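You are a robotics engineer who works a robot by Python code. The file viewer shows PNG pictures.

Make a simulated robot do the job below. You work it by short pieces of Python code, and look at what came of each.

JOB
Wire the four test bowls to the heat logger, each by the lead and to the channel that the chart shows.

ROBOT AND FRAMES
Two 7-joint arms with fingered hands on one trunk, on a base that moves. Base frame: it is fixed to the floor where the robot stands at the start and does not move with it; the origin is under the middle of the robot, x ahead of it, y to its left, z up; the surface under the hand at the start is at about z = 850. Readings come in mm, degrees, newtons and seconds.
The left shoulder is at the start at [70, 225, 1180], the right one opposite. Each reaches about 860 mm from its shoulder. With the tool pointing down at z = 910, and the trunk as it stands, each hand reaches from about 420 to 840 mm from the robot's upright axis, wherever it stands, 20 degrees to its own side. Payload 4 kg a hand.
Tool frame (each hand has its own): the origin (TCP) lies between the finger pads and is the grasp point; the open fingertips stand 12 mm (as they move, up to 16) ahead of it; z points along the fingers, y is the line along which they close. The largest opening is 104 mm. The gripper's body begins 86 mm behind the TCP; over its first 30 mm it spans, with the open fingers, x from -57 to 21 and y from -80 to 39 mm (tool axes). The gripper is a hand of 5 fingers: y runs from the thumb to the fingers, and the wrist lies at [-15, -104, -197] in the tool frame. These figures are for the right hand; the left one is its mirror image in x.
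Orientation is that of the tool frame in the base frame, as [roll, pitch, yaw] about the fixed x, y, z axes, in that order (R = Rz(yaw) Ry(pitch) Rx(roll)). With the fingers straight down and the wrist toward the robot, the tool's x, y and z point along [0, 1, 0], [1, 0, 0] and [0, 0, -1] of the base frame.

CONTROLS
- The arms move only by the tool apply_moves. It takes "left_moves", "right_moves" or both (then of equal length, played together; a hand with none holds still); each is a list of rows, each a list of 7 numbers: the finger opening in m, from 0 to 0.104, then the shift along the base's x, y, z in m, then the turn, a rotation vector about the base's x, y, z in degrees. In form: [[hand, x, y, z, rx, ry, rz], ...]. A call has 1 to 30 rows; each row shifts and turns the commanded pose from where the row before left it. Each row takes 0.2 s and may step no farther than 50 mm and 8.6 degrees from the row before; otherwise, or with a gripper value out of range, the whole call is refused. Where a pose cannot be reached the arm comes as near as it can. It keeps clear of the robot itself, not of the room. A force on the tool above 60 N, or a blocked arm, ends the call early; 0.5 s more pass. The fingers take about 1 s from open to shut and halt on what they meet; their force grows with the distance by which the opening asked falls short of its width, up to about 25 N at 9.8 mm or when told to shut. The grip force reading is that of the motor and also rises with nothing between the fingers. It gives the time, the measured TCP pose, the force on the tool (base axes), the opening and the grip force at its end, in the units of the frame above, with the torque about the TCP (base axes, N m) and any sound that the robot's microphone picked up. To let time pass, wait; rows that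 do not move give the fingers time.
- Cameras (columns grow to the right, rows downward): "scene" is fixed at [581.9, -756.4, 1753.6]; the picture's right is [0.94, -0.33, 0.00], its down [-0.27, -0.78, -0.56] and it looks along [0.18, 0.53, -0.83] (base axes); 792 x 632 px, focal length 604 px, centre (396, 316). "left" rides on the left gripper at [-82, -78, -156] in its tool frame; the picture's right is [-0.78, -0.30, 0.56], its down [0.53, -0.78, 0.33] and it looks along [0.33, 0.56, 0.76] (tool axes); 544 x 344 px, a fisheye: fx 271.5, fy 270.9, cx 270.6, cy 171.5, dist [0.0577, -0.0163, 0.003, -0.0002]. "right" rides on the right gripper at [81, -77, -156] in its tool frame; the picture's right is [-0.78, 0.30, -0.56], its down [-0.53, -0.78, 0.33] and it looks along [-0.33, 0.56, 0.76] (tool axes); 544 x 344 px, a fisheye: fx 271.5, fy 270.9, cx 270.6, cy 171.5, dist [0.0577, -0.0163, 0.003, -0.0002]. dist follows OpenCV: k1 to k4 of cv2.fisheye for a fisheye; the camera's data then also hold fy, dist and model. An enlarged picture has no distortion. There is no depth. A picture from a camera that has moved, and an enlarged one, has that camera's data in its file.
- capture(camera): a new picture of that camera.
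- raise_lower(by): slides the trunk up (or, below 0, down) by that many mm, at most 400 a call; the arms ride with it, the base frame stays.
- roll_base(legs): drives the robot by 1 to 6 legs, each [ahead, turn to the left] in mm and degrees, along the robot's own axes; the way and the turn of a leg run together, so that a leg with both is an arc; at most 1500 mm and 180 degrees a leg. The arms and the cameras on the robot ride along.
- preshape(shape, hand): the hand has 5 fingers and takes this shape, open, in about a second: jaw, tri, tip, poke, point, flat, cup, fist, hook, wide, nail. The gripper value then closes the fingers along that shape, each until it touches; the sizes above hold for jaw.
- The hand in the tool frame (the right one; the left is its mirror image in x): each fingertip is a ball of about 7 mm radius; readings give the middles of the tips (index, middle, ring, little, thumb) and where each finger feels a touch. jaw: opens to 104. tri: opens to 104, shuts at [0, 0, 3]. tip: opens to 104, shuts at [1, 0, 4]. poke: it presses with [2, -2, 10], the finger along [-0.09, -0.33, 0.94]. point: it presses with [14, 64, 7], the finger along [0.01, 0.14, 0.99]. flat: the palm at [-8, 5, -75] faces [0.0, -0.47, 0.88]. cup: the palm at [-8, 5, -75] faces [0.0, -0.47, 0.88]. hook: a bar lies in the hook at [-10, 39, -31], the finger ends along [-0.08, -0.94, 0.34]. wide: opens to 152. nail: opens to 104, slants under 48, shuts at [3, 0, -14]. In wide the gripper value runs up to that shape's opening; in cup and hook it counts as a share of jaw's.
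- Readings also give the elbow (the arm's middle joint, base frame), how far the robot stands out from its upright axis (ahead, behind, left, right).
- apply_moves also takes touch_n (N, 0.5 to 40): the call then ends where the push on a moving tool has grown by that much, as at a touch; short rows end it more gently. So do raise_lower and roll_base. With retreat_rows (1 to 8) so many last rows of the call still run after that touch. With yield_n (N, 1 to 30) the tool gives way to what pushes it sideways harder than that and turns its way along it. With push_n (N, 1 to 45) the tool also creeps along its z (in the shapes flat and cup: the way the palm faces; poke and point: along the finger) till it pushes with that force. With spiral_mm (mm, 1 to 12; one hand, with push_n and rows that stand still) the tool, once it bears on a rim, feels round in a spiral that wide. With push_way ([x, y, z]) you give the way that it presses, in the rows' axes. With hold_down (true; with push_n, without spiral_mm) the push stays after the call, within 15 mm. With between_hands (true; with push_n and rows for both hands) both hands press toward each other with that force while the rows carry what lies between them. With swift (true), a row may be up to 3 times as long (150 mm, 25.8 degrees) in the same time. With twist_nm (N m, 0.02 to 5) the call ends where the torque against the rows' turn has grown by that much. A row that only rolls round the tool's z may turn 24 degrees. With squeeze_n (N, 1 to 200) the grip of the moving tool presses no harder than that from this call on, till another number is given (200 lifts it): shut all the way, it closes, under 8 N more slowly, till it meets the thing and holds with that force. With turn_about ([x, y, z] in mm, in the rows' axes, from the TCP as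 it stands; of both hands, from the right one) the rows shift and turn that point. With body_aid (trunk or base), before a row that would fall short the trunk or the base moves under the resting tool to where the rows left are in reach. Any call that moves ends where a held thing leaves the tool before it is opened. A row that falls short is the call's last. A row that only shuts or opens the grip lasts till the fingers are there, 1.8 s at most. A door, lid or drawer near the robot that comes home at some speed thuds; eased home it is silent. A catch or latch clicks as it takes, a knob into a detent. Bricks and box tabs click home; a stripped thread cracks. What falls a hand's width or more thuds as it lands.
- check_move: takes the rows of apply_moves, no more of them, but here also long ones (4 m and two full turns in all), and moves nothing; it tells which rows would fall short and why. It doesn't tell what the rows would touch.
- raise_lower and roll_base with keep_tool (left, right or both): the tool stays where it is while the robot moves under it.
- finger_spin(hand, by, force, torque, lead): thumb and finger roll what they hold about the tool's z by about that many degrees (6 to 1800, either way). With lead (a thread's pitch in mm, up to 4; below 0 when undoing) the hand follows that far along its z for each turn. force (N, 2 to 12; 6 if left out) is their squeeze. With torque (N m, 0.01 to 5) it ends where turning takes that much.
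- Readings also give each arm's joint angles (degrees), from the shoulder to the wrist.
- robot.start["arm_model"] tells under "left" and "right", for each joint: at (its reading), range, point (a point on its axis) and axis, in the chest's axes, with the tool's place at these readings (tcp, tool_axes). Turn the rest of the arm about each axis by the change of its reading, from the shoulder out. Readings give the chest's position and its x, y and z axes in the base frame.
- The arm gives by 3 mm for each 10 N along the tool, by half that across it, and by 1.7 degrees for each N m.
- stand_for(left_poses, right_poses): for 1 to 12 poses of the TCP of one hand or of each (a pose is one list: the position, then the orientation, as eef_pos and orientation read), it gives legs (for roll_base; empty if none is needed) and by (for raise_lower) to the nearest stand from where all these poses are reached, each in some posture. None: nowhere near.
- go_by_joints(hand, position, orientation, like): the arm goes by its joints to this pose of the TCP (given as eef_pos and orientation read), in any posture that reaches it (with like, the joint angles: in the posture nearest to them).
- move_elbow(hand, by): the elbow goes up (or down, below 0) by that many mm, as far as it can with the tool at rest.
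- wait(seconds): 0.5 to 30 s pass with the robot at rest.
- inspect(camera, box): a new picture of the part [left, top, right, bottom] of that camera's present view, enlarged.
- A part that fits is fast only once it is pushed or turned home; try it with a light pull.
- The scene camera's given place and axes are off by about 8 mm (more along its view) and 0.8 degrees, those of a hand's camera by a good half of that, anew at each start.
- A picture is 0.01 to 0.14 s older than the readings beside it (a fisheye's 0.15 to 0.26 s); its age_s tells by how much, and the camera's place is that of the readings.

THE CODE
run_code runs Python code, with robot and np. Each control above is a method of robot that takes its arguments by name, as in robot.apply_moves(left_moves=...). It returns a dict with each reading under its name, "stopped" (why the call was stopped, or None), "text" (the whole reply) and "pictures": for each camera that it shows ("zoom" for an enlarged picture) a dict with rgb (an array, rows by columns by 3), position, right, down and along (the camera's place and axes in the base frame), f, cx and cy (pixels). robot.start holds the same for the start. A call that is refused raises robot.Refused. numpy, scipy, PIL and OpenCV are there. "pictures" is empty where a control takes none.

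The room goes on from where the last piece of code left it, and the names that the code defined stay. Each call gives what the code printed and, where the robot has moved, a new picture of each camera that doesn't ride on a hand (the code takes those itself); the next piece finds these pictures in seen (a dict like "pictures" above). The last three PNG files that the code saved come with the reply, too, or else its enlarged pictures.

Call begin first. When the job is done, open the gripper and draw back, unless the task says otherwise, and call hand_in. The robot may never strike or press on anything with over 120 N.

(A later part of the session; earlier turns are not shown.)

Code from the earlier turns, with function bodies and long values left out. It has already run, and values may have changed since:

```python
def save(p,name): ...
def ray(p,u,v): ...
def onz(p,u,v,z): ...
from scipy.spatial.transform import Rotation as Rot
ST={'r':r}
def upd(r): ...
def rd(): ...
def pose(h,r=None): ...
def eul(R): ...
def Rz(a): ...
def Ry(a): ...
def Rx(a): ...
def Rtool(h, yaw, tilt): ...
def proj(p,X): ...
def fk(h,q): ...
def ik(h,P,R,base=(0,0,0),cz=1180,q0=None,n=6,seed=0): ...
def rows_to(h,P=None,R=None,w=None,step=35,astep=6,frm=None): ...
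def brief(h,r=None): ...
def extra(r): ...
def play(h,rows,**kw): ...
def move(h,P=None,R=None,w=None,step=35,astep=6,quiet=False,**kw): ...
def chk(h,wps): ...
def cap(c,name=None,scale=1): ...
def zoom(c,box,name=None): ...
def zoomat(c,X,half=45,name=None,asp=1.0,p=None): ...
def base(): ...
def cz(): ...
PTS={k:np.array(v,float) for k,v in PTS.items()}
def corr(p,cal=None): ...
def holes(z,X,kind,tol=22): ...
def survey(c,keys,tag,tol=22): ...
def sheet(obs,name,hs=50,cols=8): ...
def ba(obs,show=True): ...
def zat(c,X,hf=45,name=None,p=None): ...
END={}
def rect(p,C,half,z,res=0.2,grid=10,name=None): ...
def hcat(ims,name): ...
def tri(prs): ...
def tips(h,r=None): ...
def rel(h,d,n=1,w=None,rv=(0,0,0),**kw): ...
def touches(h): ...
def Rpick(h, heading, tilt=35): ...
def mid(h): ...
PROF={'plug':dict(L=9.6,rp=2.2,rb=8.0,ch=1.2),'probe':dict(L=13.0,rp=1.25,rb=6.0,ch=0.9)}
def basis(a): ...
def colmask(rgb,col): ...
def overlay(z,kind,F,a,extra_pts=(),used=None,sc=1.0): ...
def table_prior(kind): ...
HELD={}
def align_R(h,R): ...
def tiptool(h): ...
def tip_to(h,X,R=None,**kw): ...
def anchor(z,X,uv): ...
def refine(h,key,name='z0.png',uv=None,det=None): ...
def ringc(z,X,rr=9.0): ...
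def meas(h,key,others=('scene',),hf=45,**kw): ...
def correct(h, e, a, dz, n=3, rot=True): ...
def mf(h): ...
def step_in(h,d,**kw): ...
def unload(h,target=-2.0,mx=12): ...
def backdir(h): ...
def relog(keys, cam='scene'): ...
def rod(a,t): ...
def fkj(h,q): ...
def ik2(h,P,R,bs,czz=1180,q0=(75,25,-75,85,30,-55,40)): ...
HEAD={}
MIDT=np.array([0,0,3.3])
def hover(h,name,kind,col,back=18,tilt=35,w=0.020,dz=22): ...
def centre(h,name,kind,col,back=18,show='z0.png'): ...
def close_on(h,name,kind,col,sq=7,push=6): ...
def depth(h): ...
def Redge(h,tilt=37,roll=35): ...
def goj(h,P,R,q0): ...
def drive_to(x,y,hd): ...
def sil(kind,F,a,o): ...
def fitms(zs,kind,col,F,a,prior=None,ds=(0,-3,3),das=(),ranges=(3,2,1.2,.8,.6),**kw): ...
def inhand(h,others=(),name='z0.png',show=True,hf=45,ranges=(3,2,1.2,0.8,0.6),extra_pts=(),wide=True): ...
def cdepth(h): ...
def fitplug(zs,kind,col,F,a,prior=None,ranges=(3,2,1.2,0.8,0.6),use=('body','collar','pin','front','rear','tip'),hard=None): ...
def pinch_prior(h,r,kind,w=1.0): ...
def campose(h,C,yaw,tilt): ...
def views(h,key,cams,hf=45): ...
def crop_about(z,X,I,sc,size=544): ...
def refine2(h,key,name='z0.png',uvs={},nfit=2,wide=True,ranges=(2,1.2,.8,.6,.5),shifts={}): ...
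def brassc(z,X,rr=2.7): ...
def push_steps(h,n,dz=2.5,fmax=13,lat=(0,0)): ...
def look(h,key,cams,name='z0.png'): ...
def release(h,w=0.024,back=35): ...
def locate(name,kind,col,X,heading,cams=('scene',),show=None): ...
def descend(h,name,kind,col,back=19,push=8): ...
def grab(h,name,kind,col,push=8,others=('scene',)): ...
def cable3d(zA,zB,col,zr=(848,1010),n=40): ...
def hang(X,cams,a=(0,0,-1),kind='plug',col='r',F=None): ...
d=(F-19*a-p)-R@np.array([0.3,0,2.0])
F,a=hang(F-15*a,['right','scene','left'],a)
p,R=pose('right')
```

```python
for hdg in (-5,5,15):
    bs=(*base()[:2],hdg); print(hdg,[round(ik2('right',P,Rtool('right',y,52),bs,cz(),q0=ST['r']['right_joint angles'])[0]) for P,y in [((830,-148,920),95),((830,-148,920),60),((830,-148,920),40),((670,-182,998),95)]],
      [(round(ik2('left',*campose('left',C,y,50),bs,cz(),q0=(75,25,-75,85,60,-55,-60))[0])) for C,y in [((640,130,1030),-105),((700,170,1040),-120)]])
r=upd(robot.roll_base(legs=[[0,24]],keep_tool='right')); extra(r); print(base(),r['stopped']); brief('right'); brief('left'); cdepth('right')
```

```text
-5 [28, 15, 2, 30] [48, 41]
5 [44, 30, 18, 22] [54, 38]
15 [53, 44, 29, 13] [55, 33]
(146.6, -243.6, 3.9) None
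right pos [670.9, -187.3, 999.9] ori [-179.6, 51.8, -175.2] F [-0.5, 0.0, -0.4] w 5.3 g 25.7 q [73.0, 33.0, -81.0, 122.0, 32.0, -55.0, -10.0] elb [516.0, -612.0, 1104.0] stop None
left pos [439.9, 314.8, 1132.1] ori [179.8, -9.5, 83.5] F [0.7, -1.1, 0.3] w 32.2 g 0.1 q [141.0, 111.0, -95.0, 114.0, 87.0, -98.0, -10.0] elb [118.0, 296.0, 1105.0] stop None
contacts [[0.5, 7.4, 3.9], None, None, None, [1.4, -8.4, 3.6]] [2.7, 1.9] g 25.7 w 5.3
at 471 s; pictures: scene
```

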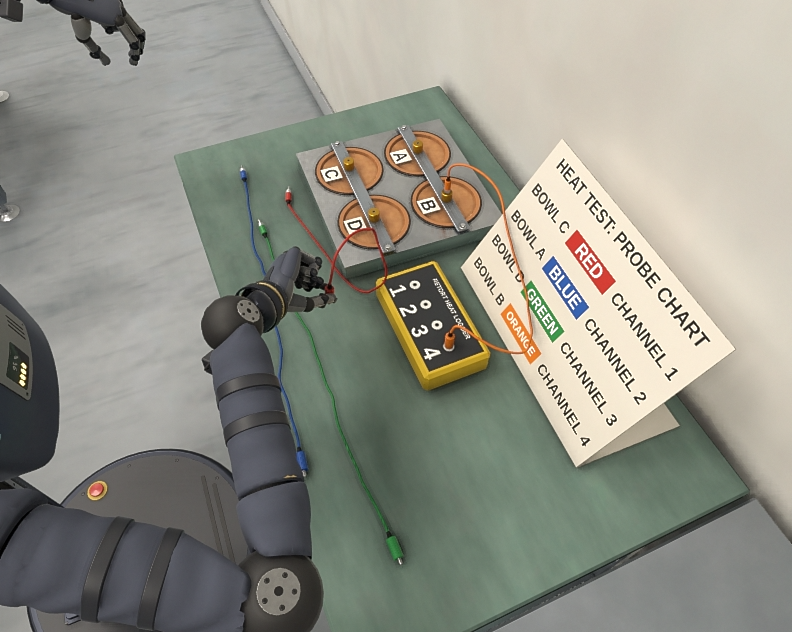

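```python
P,R=campose('left',(680,220,1060),-115,50)
t=chk('left',[((640,260,1120),Rtool('left',-60,35)),(P,R)])
if 'every row' in t:
    move('left',(640,260,1120),Rtool('left',-60,35),step=45,astep=8,quiet=True); move('left',P,R,step=45,astep=8)
    HELD['right']['a']=np.array([0.8,0,0.6]); HELD['right']['F']=np.array([14.5,-0.5,14.5])
    tip_to('right',PTS['1']+[-40,0,70],Rtool('right',85,52),step=20,astep=4,quiet=True)
    tip_to('right',PTS['1']+[0,0,35],step=15,quiet=True)
    tip_to('right',PTS['1']+[0,0,9],step=8,quiet=True); rd(); cdepth('right')
    views('right','1',['right','left','scene']); e,a=refine2('right','1',ranges=(3,2,1.2,.8,.6,.5))
```

```text
CHECK every row is in reach
left fingertips at the last pose, as now bent (base frame): [[793.0, 58.0, 1013.0], [803.0, 53.0, 1026.0], [783.0, 94.0, 1076.0], [786.0, 95.0, 1089.0], [816.0, 97.0, 1020.0]]
left pos [640.9, 257.0, 1120.1] ori [-179.8, -35.2, 29.9] F [-0.4, 0.4, 0.4] w 32.2 g 0.1 q [130.0, 88.0, -112.0, 99.0, 108.0, -60.0, -67.0] elb [204.0, 312.0, 1193.0] stop None
   err 3.1 0.3
left pos [804.4, 78.8, 1022.5] ori [179.6, -50.0, -24.6] F [0.5, -0.5, 1.3] w 32.0 g 0.1 q [90.0, 50.0, -93.0, 59.0, 149.0, -67.0, -141.0] elb [408.0, 243.0, 1170.0] stop None
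   err 2.2 0.3
right pos [789.2, -149.6, 1001.5] ori [179.9, 53.0, 175.0] F [0.1, -0.1, -0.5] w 5.1 g 25.2 q [76.0, 20.0, -81.0, 95.0, 32.0, -50.0, -12.0] elb [545.0, -538.0, 1106.0] stop None
   err 3.4 0.2
contacts [[1.3, 5.1, 3.9], None, None, None, [4.7, -8.8, 3.4]] [2.3, -0.1] g 24.8 w 4.9
anchor right [201.4 222.6] 62.7 [ 0.21 -1.18 -0.58]
anchor left [305.1 272.6] 66.0 [-0.63 -0.16 -0.22]
tip-hole [-2.42  0.81  4.57] a [-0.05  0.11 -0.99] [19, 29]
depth of axis beyond TCP 0.21 grip from front 22.4
at 482 s; pictures: scene, z0.png
```

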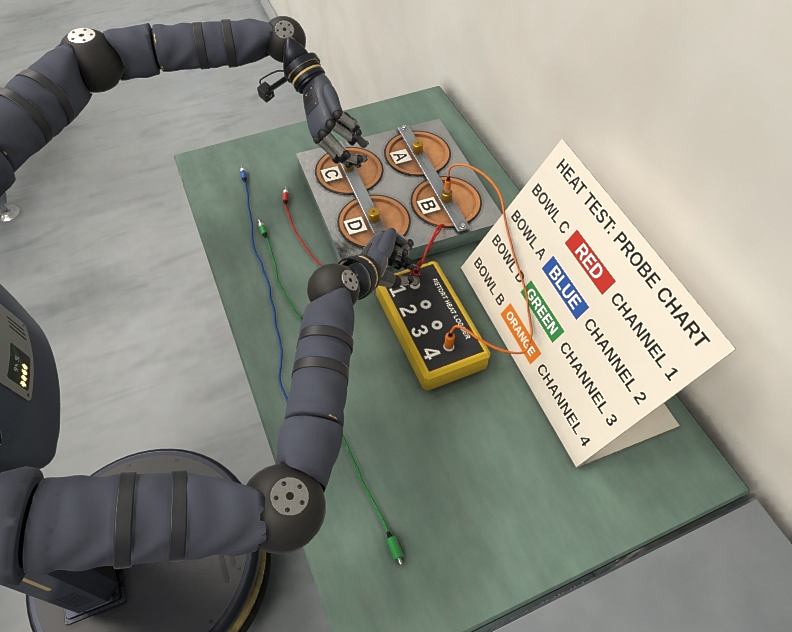

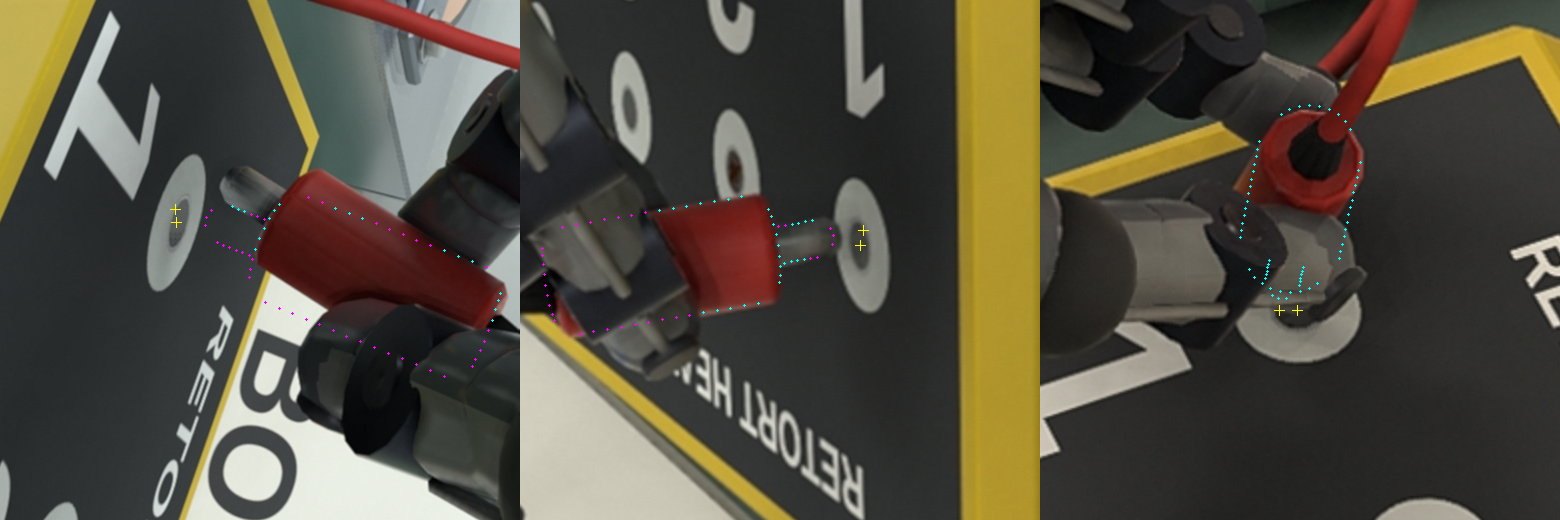

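```python
rel('right',(0,0,3),n=2,squeeze_n=14); rd(); cdepth('right')
def seed_skew(h,key,skews,tilts=(0,)):
    H=HELD[h]; p,R=pose(h); X=PTS[key]; zs=[]
    for z in H['zs'][:2]:
        u,sc=(ringc if key in '1234' else brassc)(z,X); z,sh=anchor(z,X,u); z['zmin']=X[2]+.5; zs.append(z)
        if z['cam']==h: s0=sh
    best=None; a0=H['a'].copy(); a0[1]=0; a0/=np.linalg.norm(a0); nn=np.cross(a0,[0,1,0]); C=H['F']-H['a']*np.dot(H['F']-MIDT,H['a']); s=np.dot(H['F']-MIDT,H['a']); C[1]=-0.5
    for sk in skews:
        for tl in tilts:
            at=a0+np.array([0,np.tan(np.radians(sk)),0])+nn*np.tan(np.radians(tl)); at/=np.linalg.norm(at)
            F,a,used=fitplug(zs,H['kind'],H['col'],p+R@(C+s*at)+s0,R@at,ranges=(3,2,1.2,.8,.6)); n=sum(u.sum() for u in used)
            if best is None or n>best[0]: best=(n,F,a)
    H['F']=R.T@(best[1]-s0-p); H['a']=R.T@best[2]; print('seed',best[0],H['F'],H['a'])
views('right','1',['right','left','scene']); seed_skew('right','1',(0,8,16,22)); e,a=refine2('right','1')
```

```text
contacts [[1.9, 4.7, 3.8], None, None, None, [-0.4, -9.6, 3.1]] [2.1, 2.8] g 14.1 w 6.7
seed 40 [16.78 -3.15 12.75] [ 0.88 -0.06  0.47]
anchor right [221.8 245.8] 68.7 [-0.35 -1.76 -2.62]
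anchor left [299.4 279.5] 73.7 [-0.64 -0.22 -0.09]
tip-hole [-2.73 -3.43 10.16] a [-0.14 -0.04 -0.99] [32, 28]
depth of axis beyond TCP 3.04 grip from front 17.4
at 484 s; pictures: scene, z0.png
```

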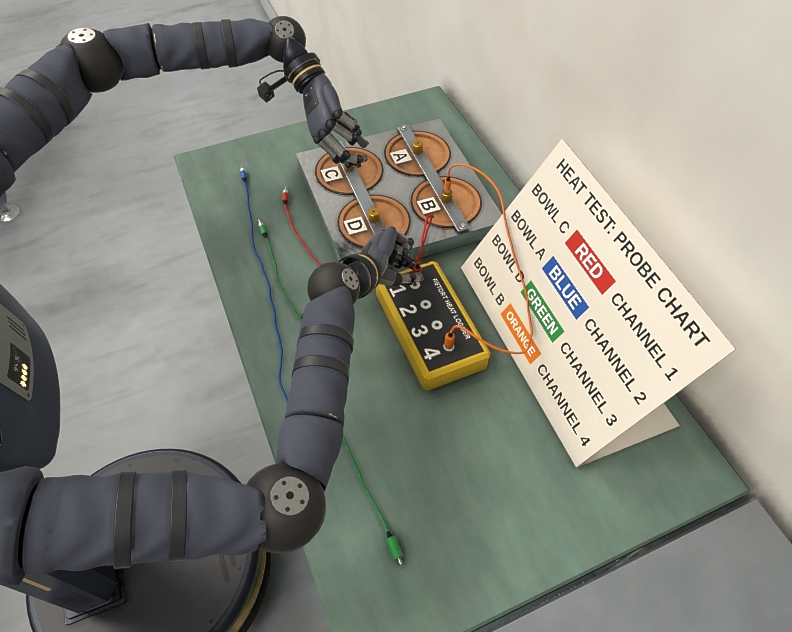

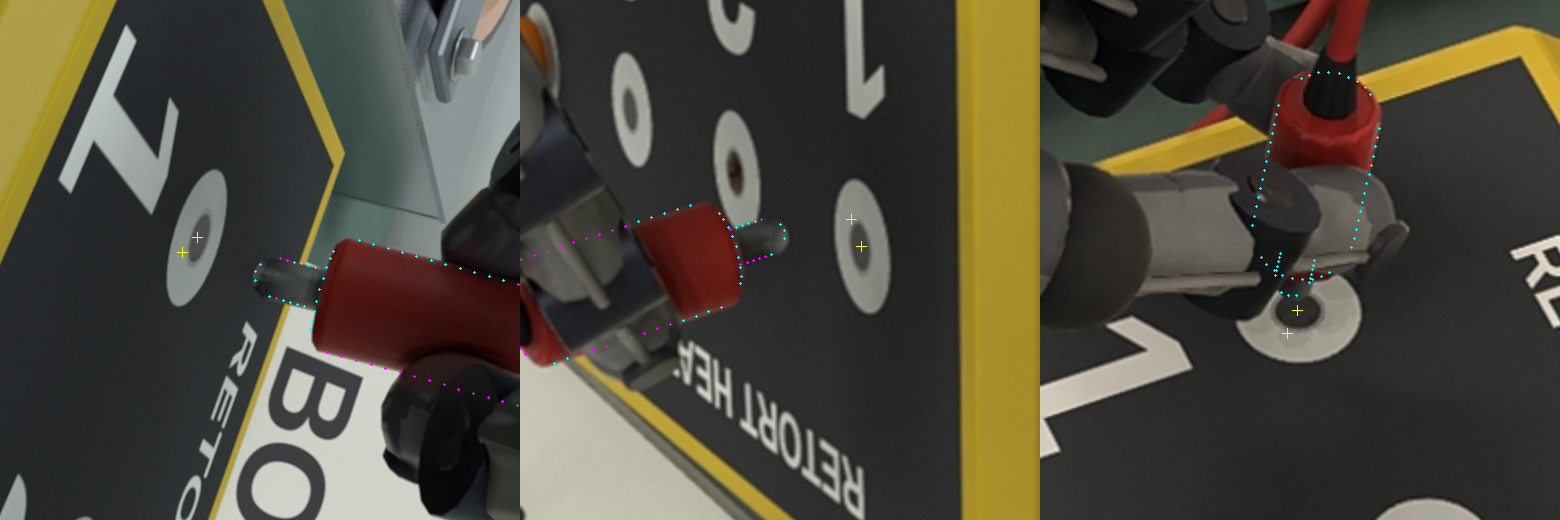

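```python
correct('right',e,a,-(e[2]-4),n=4); rd(); brief('right'); cdepth('right')
views('right','1',['right','left','scene']); e,a=refine2('right','1')
```

```text
right pos [827.8, -145.7, 934.1] ori [174.3, 60.8, 170.3] F [-0.14, -0.32, -0.43] w 6.5 g 14.2 q [65.0, 17.0, -79.0, 84.0, 12.0, -38.0, -10.0] elb [527.0, -521.0, 1046.0] stop None
contacts [[1.7, 4.9, 3.6], None, None, None, [0.6, -9.2, 3.5]] [2.3, 2.8] g 14.2 w 6.5
anchor right [216.4 230.6] 62.5 [ 0.2  -1.58 -1.81]
anchor left [299.1 279.4] 66.5 [-0.63 -0.16 -0.22]
tip-hole [ 0.24 -0.83  4.49] a [ 0.   -0.01 -1.  ] [38, 27]
depth of axis beyond TCP 3.84 grip from front 17.4
at 485 s; pictures: scene, z0.png
```

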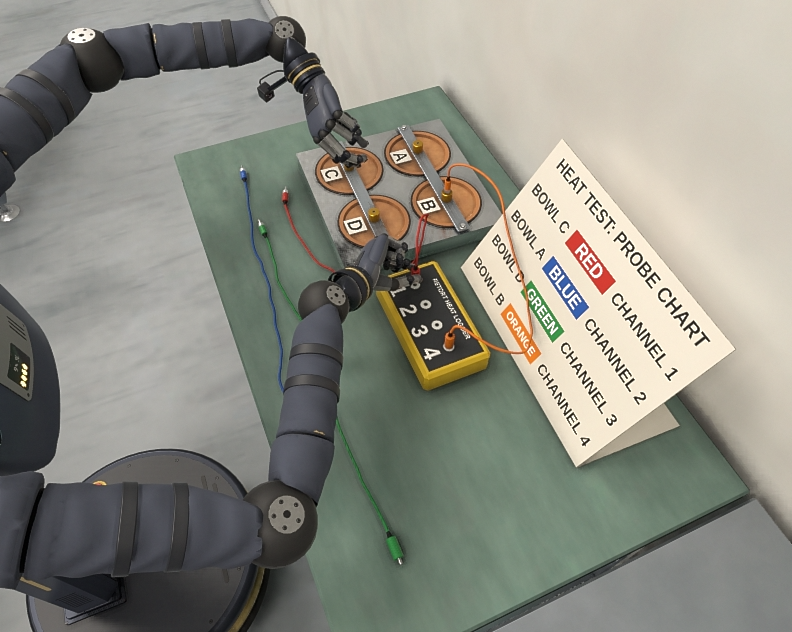

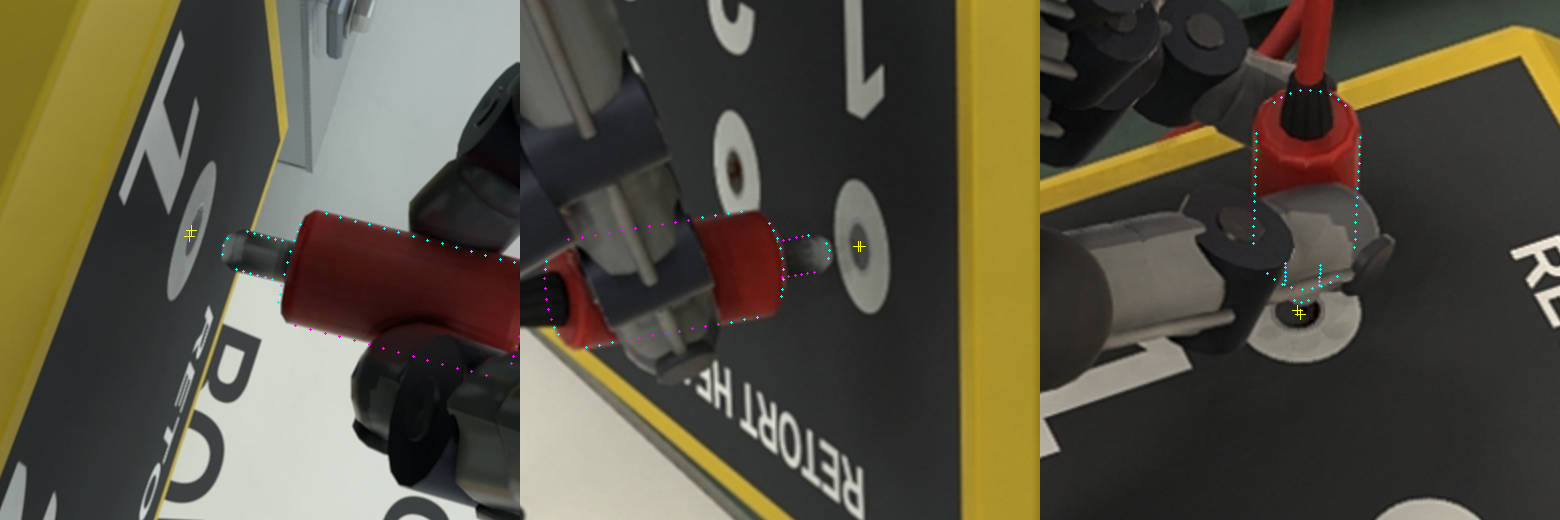

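```python
rel('right',(-e[0],-e[1],-2),n=2)
rel('right',(0,0,-7),n=7,touch_n=3); rd(); brief('right'); cdepth('right')
if ST['r'].get('right_touch'):
    push_steps('right',2); cdepth('right')
look('right','1',['right','left','scene'])
```

```text
>> stopped in row 7 (right hand): the force on the tool changed by as much as was asked; the commanded pose now lies on the row's line, as far along as the tool got
STOPPED stopped in row 7 (right hand): the force on the tool changed by as much as was asked; the commanded pose now lies on the row's line, as far along as the tool got
right pos [828.0, -144.4, 927.7] ori [174.3, 60.8, 170.3] F [-0.43, -0.75, 1.02] w 6.2 g 14.0 q [64.0, 17.0, -79.0, 84.0, 11.0, -38.0, -9.0] elb [524.0, -523.0, 1040.0] stop None
contacts [[1.4, 6.0, 4.1], None, None, None, [0.0, -8.6, 3.4]] [2.9, 3.0] g 14.0 w 6.2
z [ 826.9 -142.5  928.2] F [ 0.15 -0.18  3.56] w 6.2 g 14.3
z [ 827.9 -142.3  928. ] F [0.09 0.02 5.07] w 6.7 g 13.9
contacts [[5.3, 6.5, 3.5], None, None, None, [2.4, -8.0, 3.0]] [0.5, 1.4] g 13.9 w 6.7
at 492 s; pictures: scene, z0.png
```

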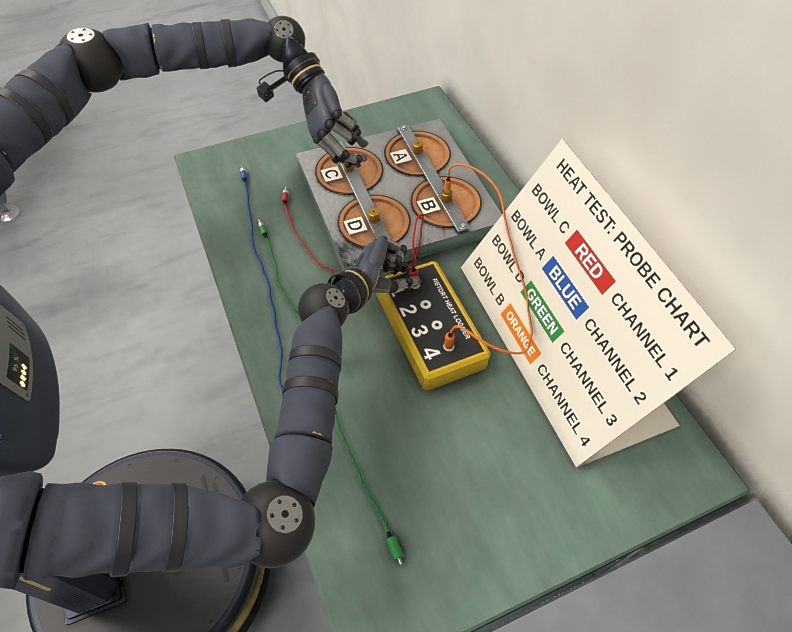

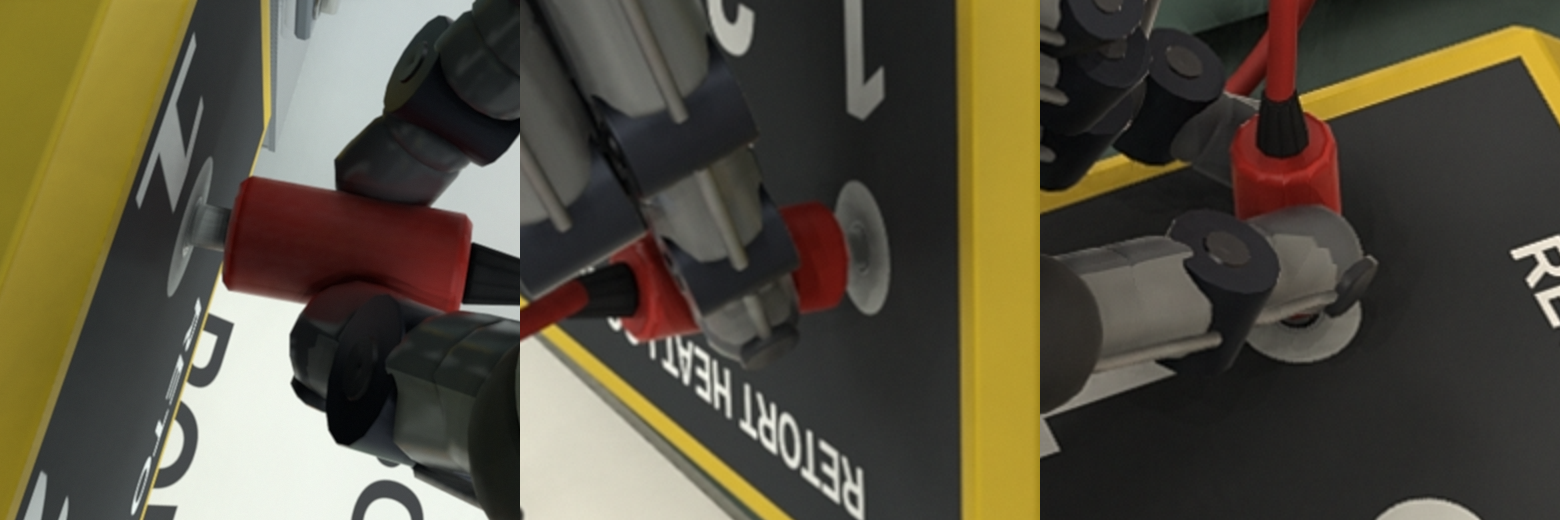

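```python
def lean(h,key,cams,name='z0.png',d0=3):
    # pose of a plug whose pin is in the hole: axis passes through the hole
    H=HELD[h]; X=PTS[key]; L=PROF[H['kind']]['L']; zs=[zat(c,X+[0,0,14],52 if c=='scene' else 45) for c in cams]; z2=[]
    for z in zs:
        c=z['cam']; z=dict(z)
        if c!='scene':
            u,sc=(ringc if key in '1234' else brassc)(z,X)
            if c==h and sc>(25 if key in '1234' else 18): z,sh=anchor(z,X,u)
            else: z['position']=np.array(z['position'])+H['shs'][c]
        z['zmin']=X[2]+.5; z2.append(z)
    def pr(F,a):
        q=F+a*(X[2]-1.5-F[2])/a[2]; return list((q[:2]-X[:2])/0.15)
    best=None
    for ax in (-.1,0,.1):
        for ay in (-.1,0,.1):
            for dd in (d0,d0+3):
                a=np.array([ax,ay,-1]); a/=np.linalg.norm(a)
                F,a,used=fitplug(z2[:2],H['kind'],H['col'],X-a*(L-dd),a,pr,ranges=(2.5,1.2,.7)); n=sum(u.sum() for u in used)
                if best is None or n>best[0]: best=(n,F,a,used)
    n,F,a,used=best; print('gap',round(F[2]-X[2],2),'a',a.round(3),n); ims=[]
    for i,z in enumerate(z2):
        sc=1 if z['cam']==h else 2; ims.append(crop_about(z,X+[0,0,12],overlay(z,H['kind'],F,a,[X],used[i] if i<2 else None,sc=sc),sc,520))
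    hcat(ims,name); return F,a
F,a=lean('right','1',['right','left','scene'])
```

```text
Traceback (most recent call last):
  File "code95", line 25, in <module>
    F,a=lean('right','1',['right','left','scene'])
        ~~~~^^^^^^^^^^^^^^^^^^^^^^^^^^^^^^^^^^^^^^
  File "code95", line 18, in lean
    a=np.array([ax,ay,-1]); a/=np.linalg.norm(a)
                            ^^^^^^^^^^^^^^^^^^^^
numpy._core._exceptions._UFuncOutputCastingError: Cannot cast ufunc 'divide' output from dtype('float64') to dtype('int64') with casting rule 'same_kind'
at 492 s; pictures: 875_zoom.png, 877_zoom.png, 879_zoom.png
```

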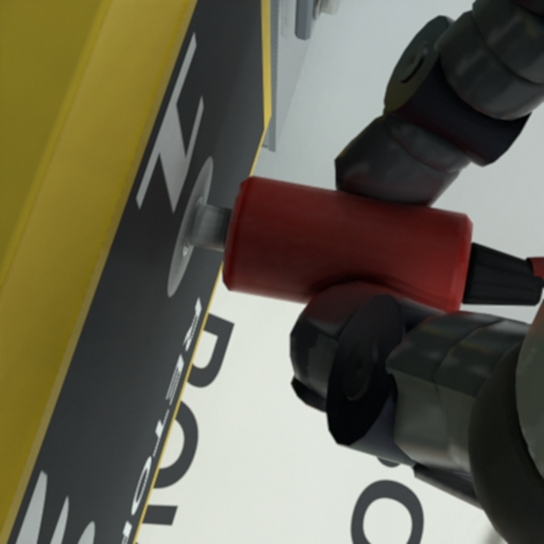

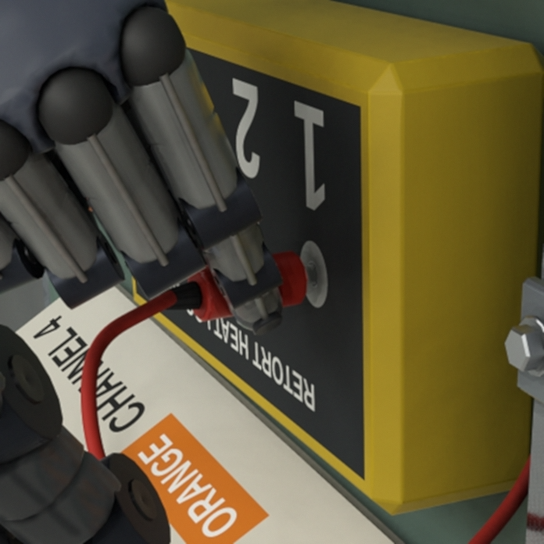

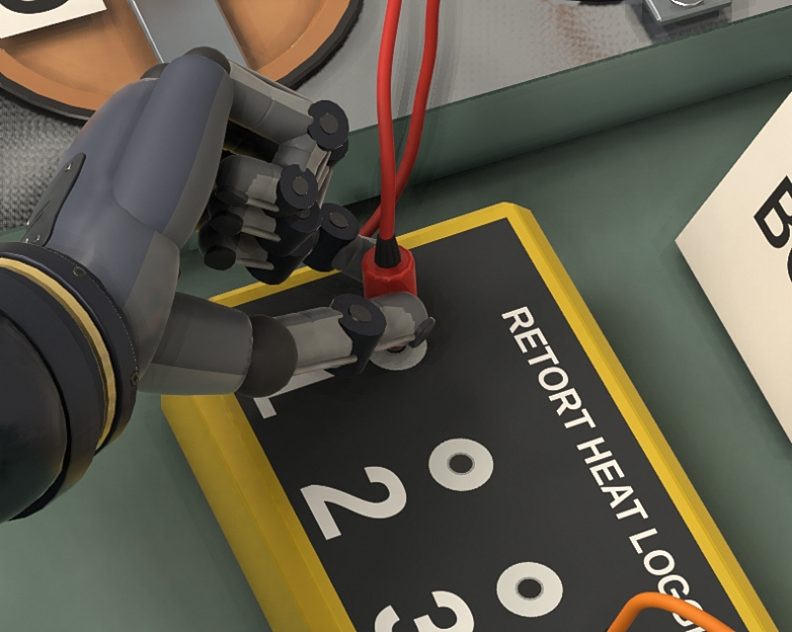

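```python
def lean(h,key,cams,name='z0.png',d0=3):
    H=HELD[h]; X=PTS[key]; L=PROF[H['kind']]['L']; zs=[zat(c,X+[0,0,14],52 if c=='scene' else 45) for c in cams]; z2=[]
    for z in zs:
        c=z['cam']; z=dict(z)
        if c!='scene':
            u,sc=(ringc if key in '1234' else brassc)(z,X)
            if c==h and sc>(25 if key in '1234' else 18): z,sh=anchor(z,X,u)
            else: z['position']=np.array(z['position'])+H['shs'][c]
        z['zmin']=X[2]+.5; z2.append(z)
    def pr(F,a):
        q=F+a*(X[2]-1.5-F[2])/a[2]; return list((q[:2]-X[:2])/0.15)
    best=None
    for ax in (-.1,0.,.1):
        for ay in (-.1,0.,.1):
            for dd in (d0,d0+3):
                a=np.array([ax,ay,-1.]); a/=np.linalg.norm(a)
                F,a,used=fitplug(z2[:2],H['kind'],H['col'],X-a*(L-dd),a,pr,ranges=(2.5,1.2,.7)); n=sum(u.sum() for u in used)
                if best is None or n>best[0]: best=(n,F,a,used)
    n,F,a,used=best; print('gap',round(F[2]-X[2],2),'a',a.round(3),n); ims=[]
    for i,z in enumerate(z2):
        sc=1 if z['cam']==h else 2; ims.append(crop_about(z,X+[0,0,12],overlay(z,H['kind'],F,a,[X],used[i] if i<2 else None,sc=sc),sc,520))
    hcat(ims,name); return F,a
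F,a=lean('right','1',['right','left','scene'])
```

```text
gap 5.51 a [ 0.04 -0.07 -1.  ] 58
at 492 s; pictures: z0.png
```

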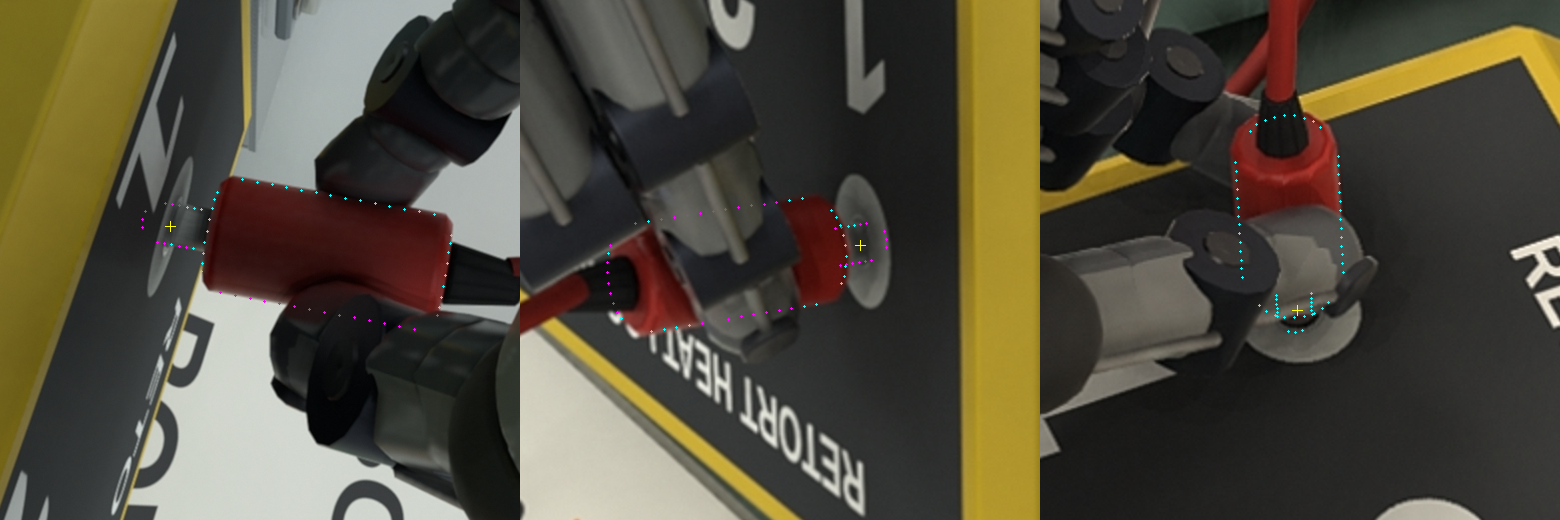

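```python
step_in('right',(0.7,-2.0,-1.0),squeeze_n=17)
push_steps('right',5,dz=2.2,lat=(0,-0.3))
cdepth('right'); look('right','1',['right','left','scene'])
```

```text
z [ 828.2 -144.9  927.3] F [-0.08 -1.03  5.46] w 7.3 g 17.2
z [ 828.2 -144.4  927. ] F [-0.51 -0.66  7.49] w 7.3 g 16.3
z [ 827.9 -144.5  924.9] F [ 0.   -0.33  9.11] w 7.3 g 16.6
  >> heard: snap
z [ 827.3 -146.2  922.3] F [0.16 0.12 8.86] w 7.3 g 17.4
contacts [[0.5, 5.9, 4.1], None, None, None, [1.5, -8.0, 3.1]] [3.3, 2.0] g 17.4 w 7.3
at 497 s; pictures: scene, z0.png
```

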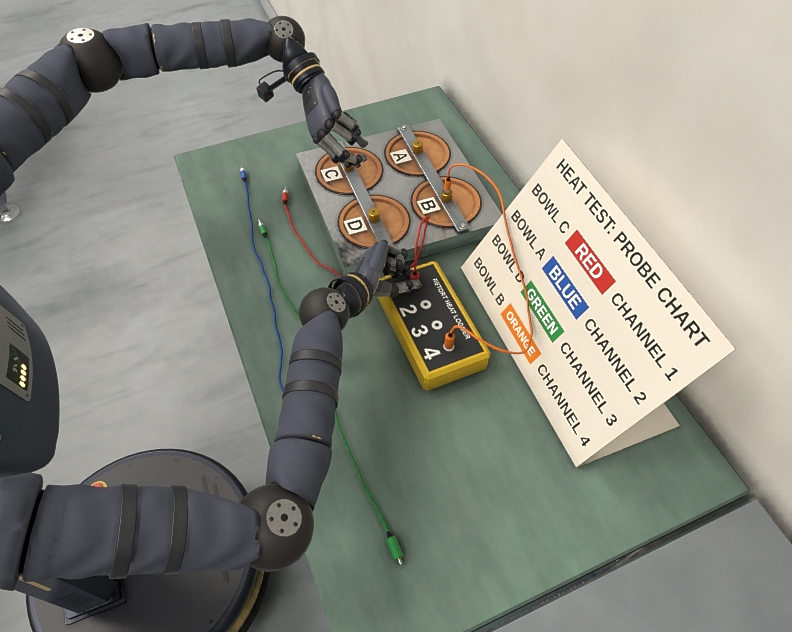

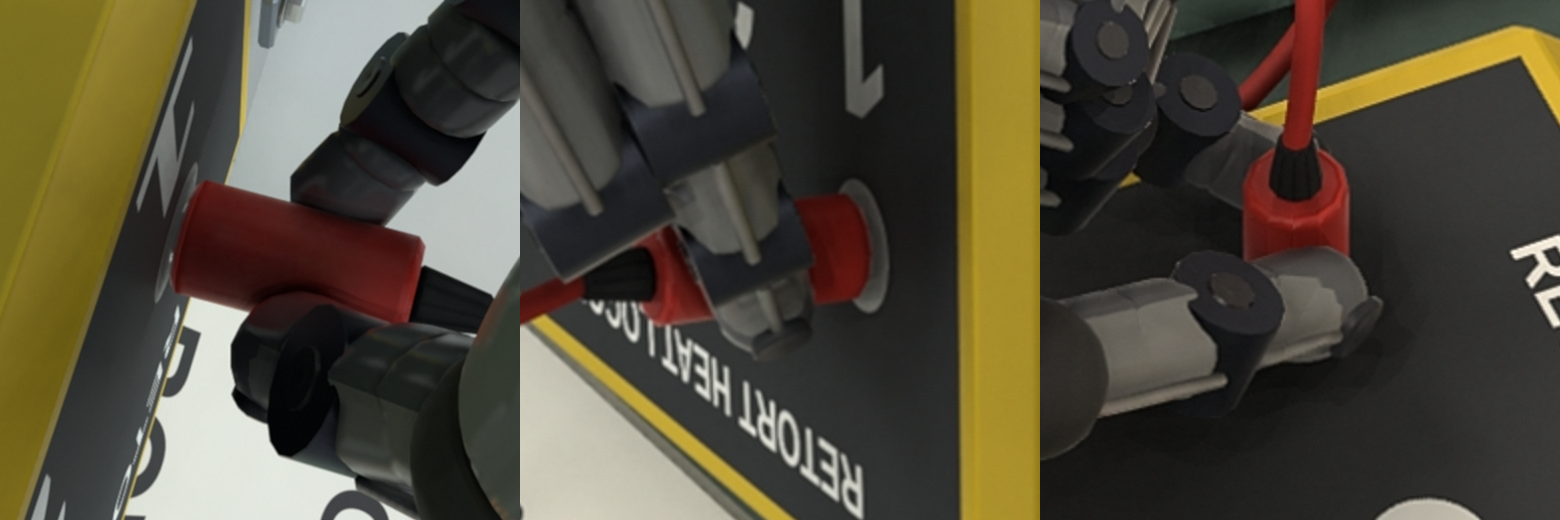

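```python
step_in('right',(0,0,-2)); step_in('right',(0,0,-2))
look('right','1',['right','left'],'z1.png')
release('right',w=0.026)
look('right','1',['right','left','scene'])
```

```text
z [ 828.1 -146.8  921.2] F [1.86 0.19 9.83] w 7.3 g 16.7
z [ 828.1 -144.8  919.3] F [ 0.15 -0.58 11.89] w 7.3 g 16.8
right pos [827.4, -146.5, 919.7] ori [174.2, 60.8, 170.3] F [0.34, 0.0, 0.92] w 27.5 g 0.1 q [63.0, 17.0, -79.0, 83.0, 10.0, -36.0, -9.0] elb [522.0, -525.0, 1035.0] stop None
right pos [792.0, -144.0, 925.5] ori [174.2, 60.8, 170.3] F [-0.43, 0.21, -0.12] w 27.5 g 0.1 q [60.0, 19.0, -78.0, 92.0, 7.0, -43.0, -8.0] elb [514.0, -529.0, 1026.0] stop None
{}
at 504 s; pictures: scene, z1.png, z0.png
```

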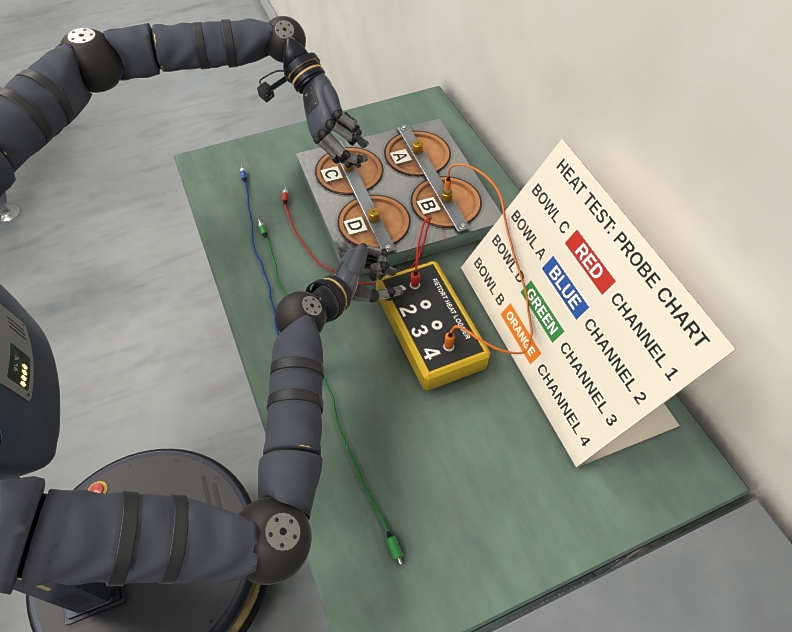

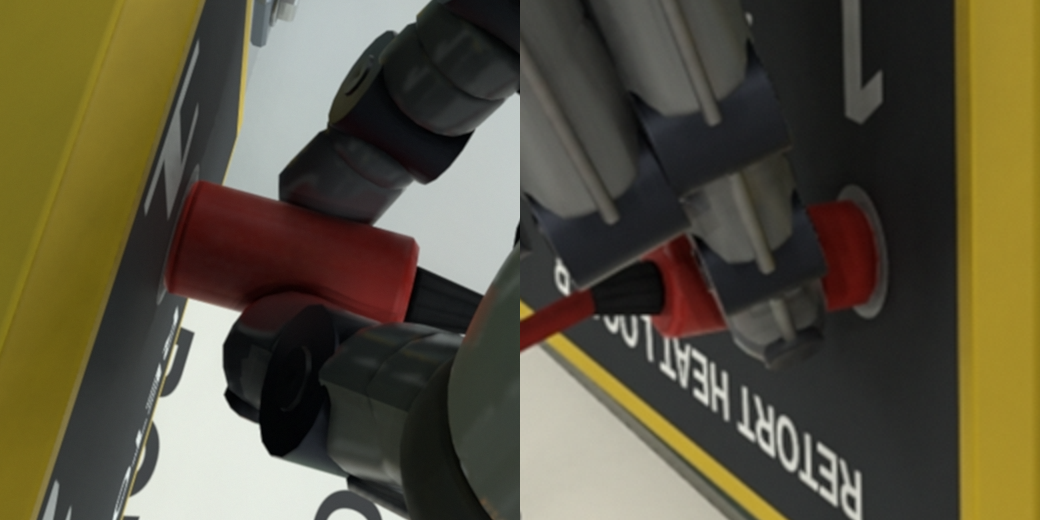

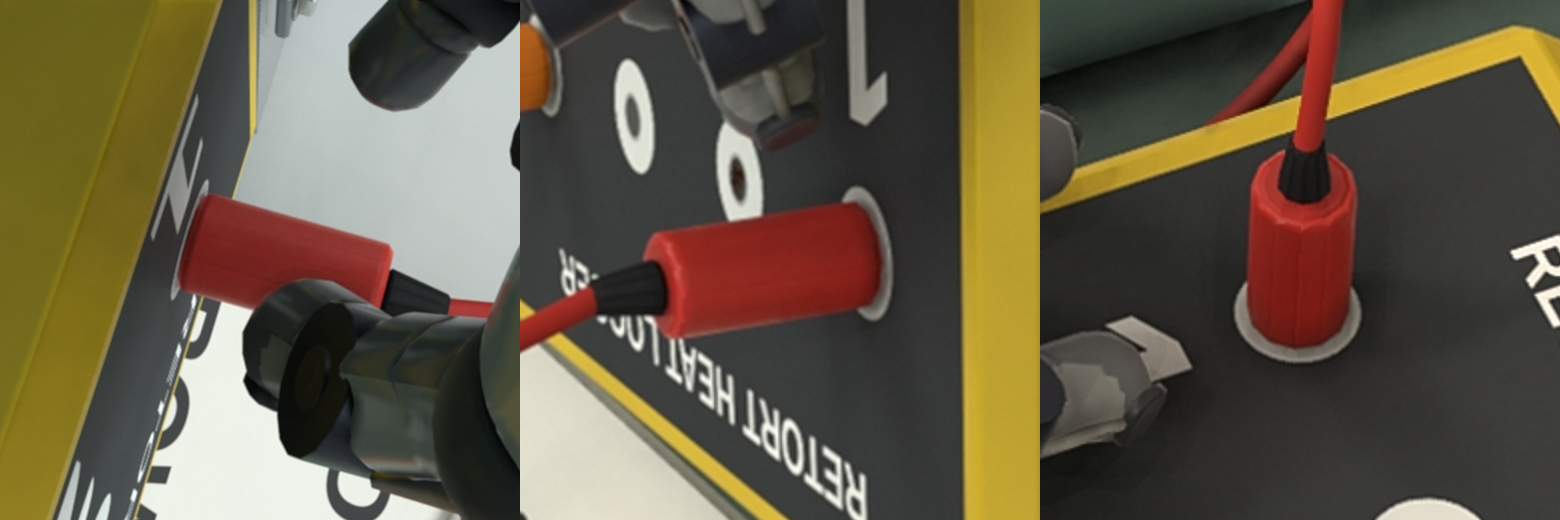

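```python
rel('right',backdir('right')*40+[0,0,50],n=4)
move('right',(700,-420,1080),Rtool('right',100,50),step=40,quiet=True)
move('left',(660,200,1130),Rtool('left',-60,35),step=45,astep=8,quiet=True)
upd(robot.preshape(shape='tip',hand='left'))
goj('left',(690,150,1140),Rtool('left',10,-5),(75,45,-65,105,45,-80,55))
r=upd(robot.roll_base(legs=[[0,-24]])); extra(r); print(base(),r['stopped']); brief('left'); brief('right')
relog('23')
za_=zat('scene',[785,-300,895],52); zb_=zat('left',[785,-300,895],45)
hcat([za_,zb_],'z0.png')
```

```text
plan 32 [ 97.  66. -71.  98.  77. -83.  39.] [ 330.  289. 1203.]
left pos [690.5, 151.0, 1141.2] ori [-179.8, 4.8, 100.2] F [0.5, 0.0, -0.4] w 96.7 g 0.0 q [95.0, 66.0, -69.0, 98.0, 76.0, -84.0, 39.0] elb [331.0, 286.0, 1202.0] stop None
(145.1, -246.4, -19.7) None
left pos [802.7, -100.1, 1140.3] ori [-179.8, 4.9, 76.5] F [-0.2, -0.3, -0.4] w 96.7 g 0.0 q [95.0, 66.0, -69.0, 98.0, 76.0, -84.0, 38.0] elb [525.0, 167.0, 1204.0] stop None
right pos [585.4, -627.1, 1080.1] ori [-179.7, 49.8, 166.6] F [-0.5, 0.8, 0.5] w 27.5 g 0.2 q [85.0, 73.0, -77.0, 119.0, 99.0, -40.0, -70.0] elb [137.0, -811.0, 1173.0] stop None
2 [ 835.2  -193.84] [ 0.02 -0.02]
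3 [ 838.76 -239.74] [-0.01 -0.  ]
turn -0.03 {'1': [831.7, -148.0, 899.6], '2': [835.2, -193.8, 899.6], '3': [838.8, -239.7, 899.6], '4': [842.3, -285.6, 899.6]}
at 522 s; pictures: scene, z0.png
```

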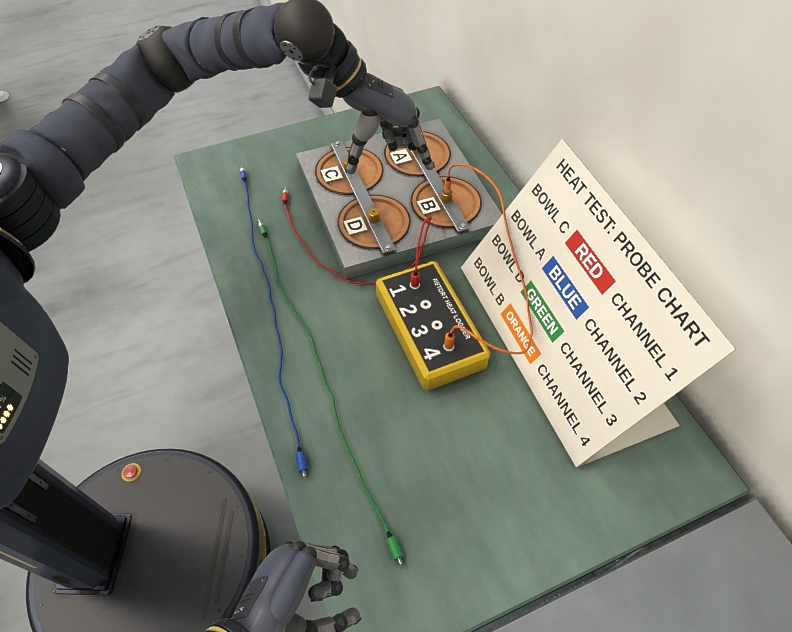

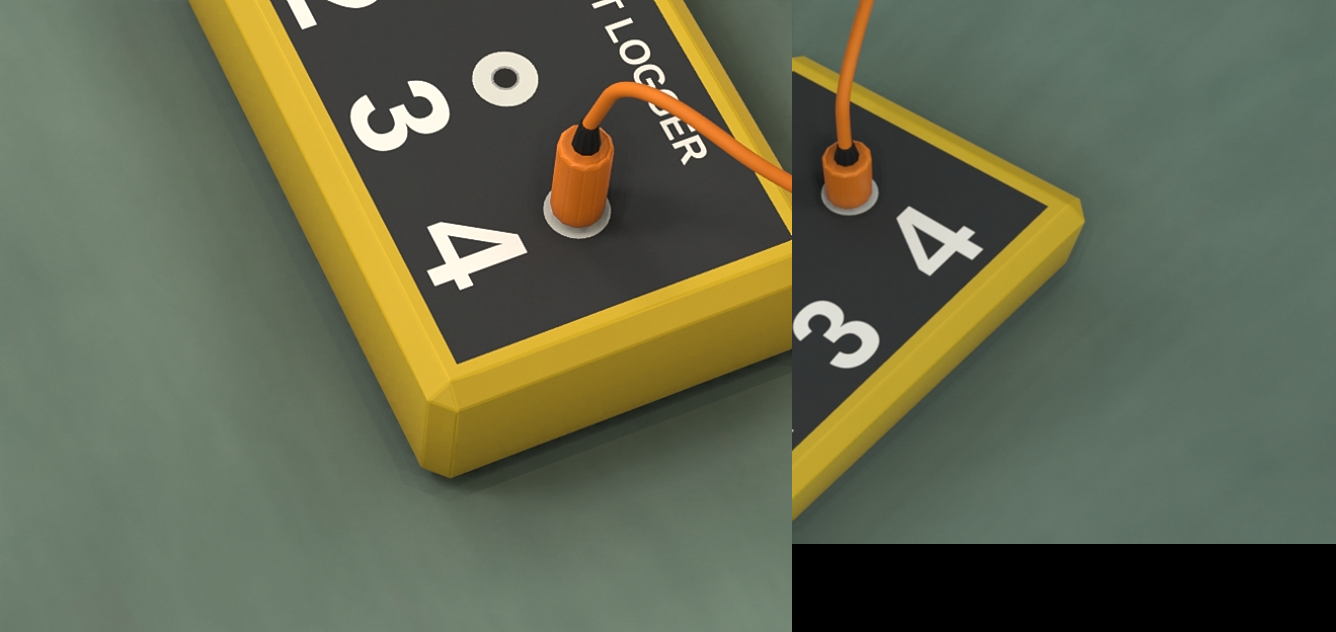

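```python
zc=corr(za_); T1=onz(zc,448,380,899.4); print('top corner',T1,'lower',onz(zc,426,402,893.4),onz(zc,459,409,893.4),'bottom',onz(zc,419,466,850),onz(zc,450,477,850))
LU=(PTS['1']-PTS['4'])/np.linalg.norm(PTS['1']-PTS['4']); LN=np.array([LU[1],-LU[0],0]); print(LU,LN,(T1-PTS['4'])@LN,(onz(zc,426,402,893.4)-PTS['4'])@LN,(onz(zc,419,466,850)-PTS['4'])@LN)
def Rseat(h,U,tilt=38,roll=38):
    hd=np.degrees(np.arctan2(U[1],U[0])); R=Rpick(h,hd if h=='right' else hd-180,tilt); return Rot.from_rotvec(-U*roll,degrees=True).as_matrix()@R
locate('bPl','plug','b',END['bPl'],HEAD['bPl'])
Rb=Rpick('left',HEAD['bPl']); Ps=PTS['3']-LN*62+[0,-15,5]
chk('left',[((640,-300,1040),Rtool('left',-5,-25)),(END['bPl']+[0,0,70],Rb),(END['bPl']+[0,0,4],Rb),(END['bPl']+[60,20,90],Rb),(Ps+[-20,0,25],Rseat('left',LU)),(Ps,Rseat('left',LU))])
print(ik2('left',Ps,Rseat('left',LU),base(),cz(),q0=(50,30,-70,105,0,-50,100)))
```

```text
top corner [ 791.03 -324.05  899.4 ] lower [ 784.67 -325.43  893.4 ] [ 792.23 -330.11  893.4 ] bottom [ 785.99 -322.03  850.  ] [ 792.91 -327.84  850.  ]
[-0.08  1.   -0.  ] [1.   0.08 0.  ] -54.059152478194484 -60.50510569708776 -58.93148841333229
bPl [ 565.39 -385.75  857.27] -92.3 [49]
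CHECK every row is in reach
left fingertips at the last pose, as now bent (base frame): [[823.0, -258.0, 938.0], [752.0, -226.0, 927.0], [750.0, -208.0, 923.0], [748.0, -195.0, 920.0], [732.0, -265.0, 867.0]]
(np.float64(31.624053966687114), array([ 24.55,  51.4 , -51.41, 112.38, -32.68, -42.95, 116.4 ]), array([[ 263.1 , -123.91, 1179.5 ],
       [ 286.7 ,  -58.01, 1179.5 ],
       [ 336.86,    6.13, 1123.29],
       [ 466.3 ,  141.18,  986.27],
       [ 517.02,   55.62,  967.77],
       [ 594.9 , -139.92,  955.47],
       [ 644.21, -163.23,  948.58]]))
at 527 s; pictures: scene, 929_zoom.png
```

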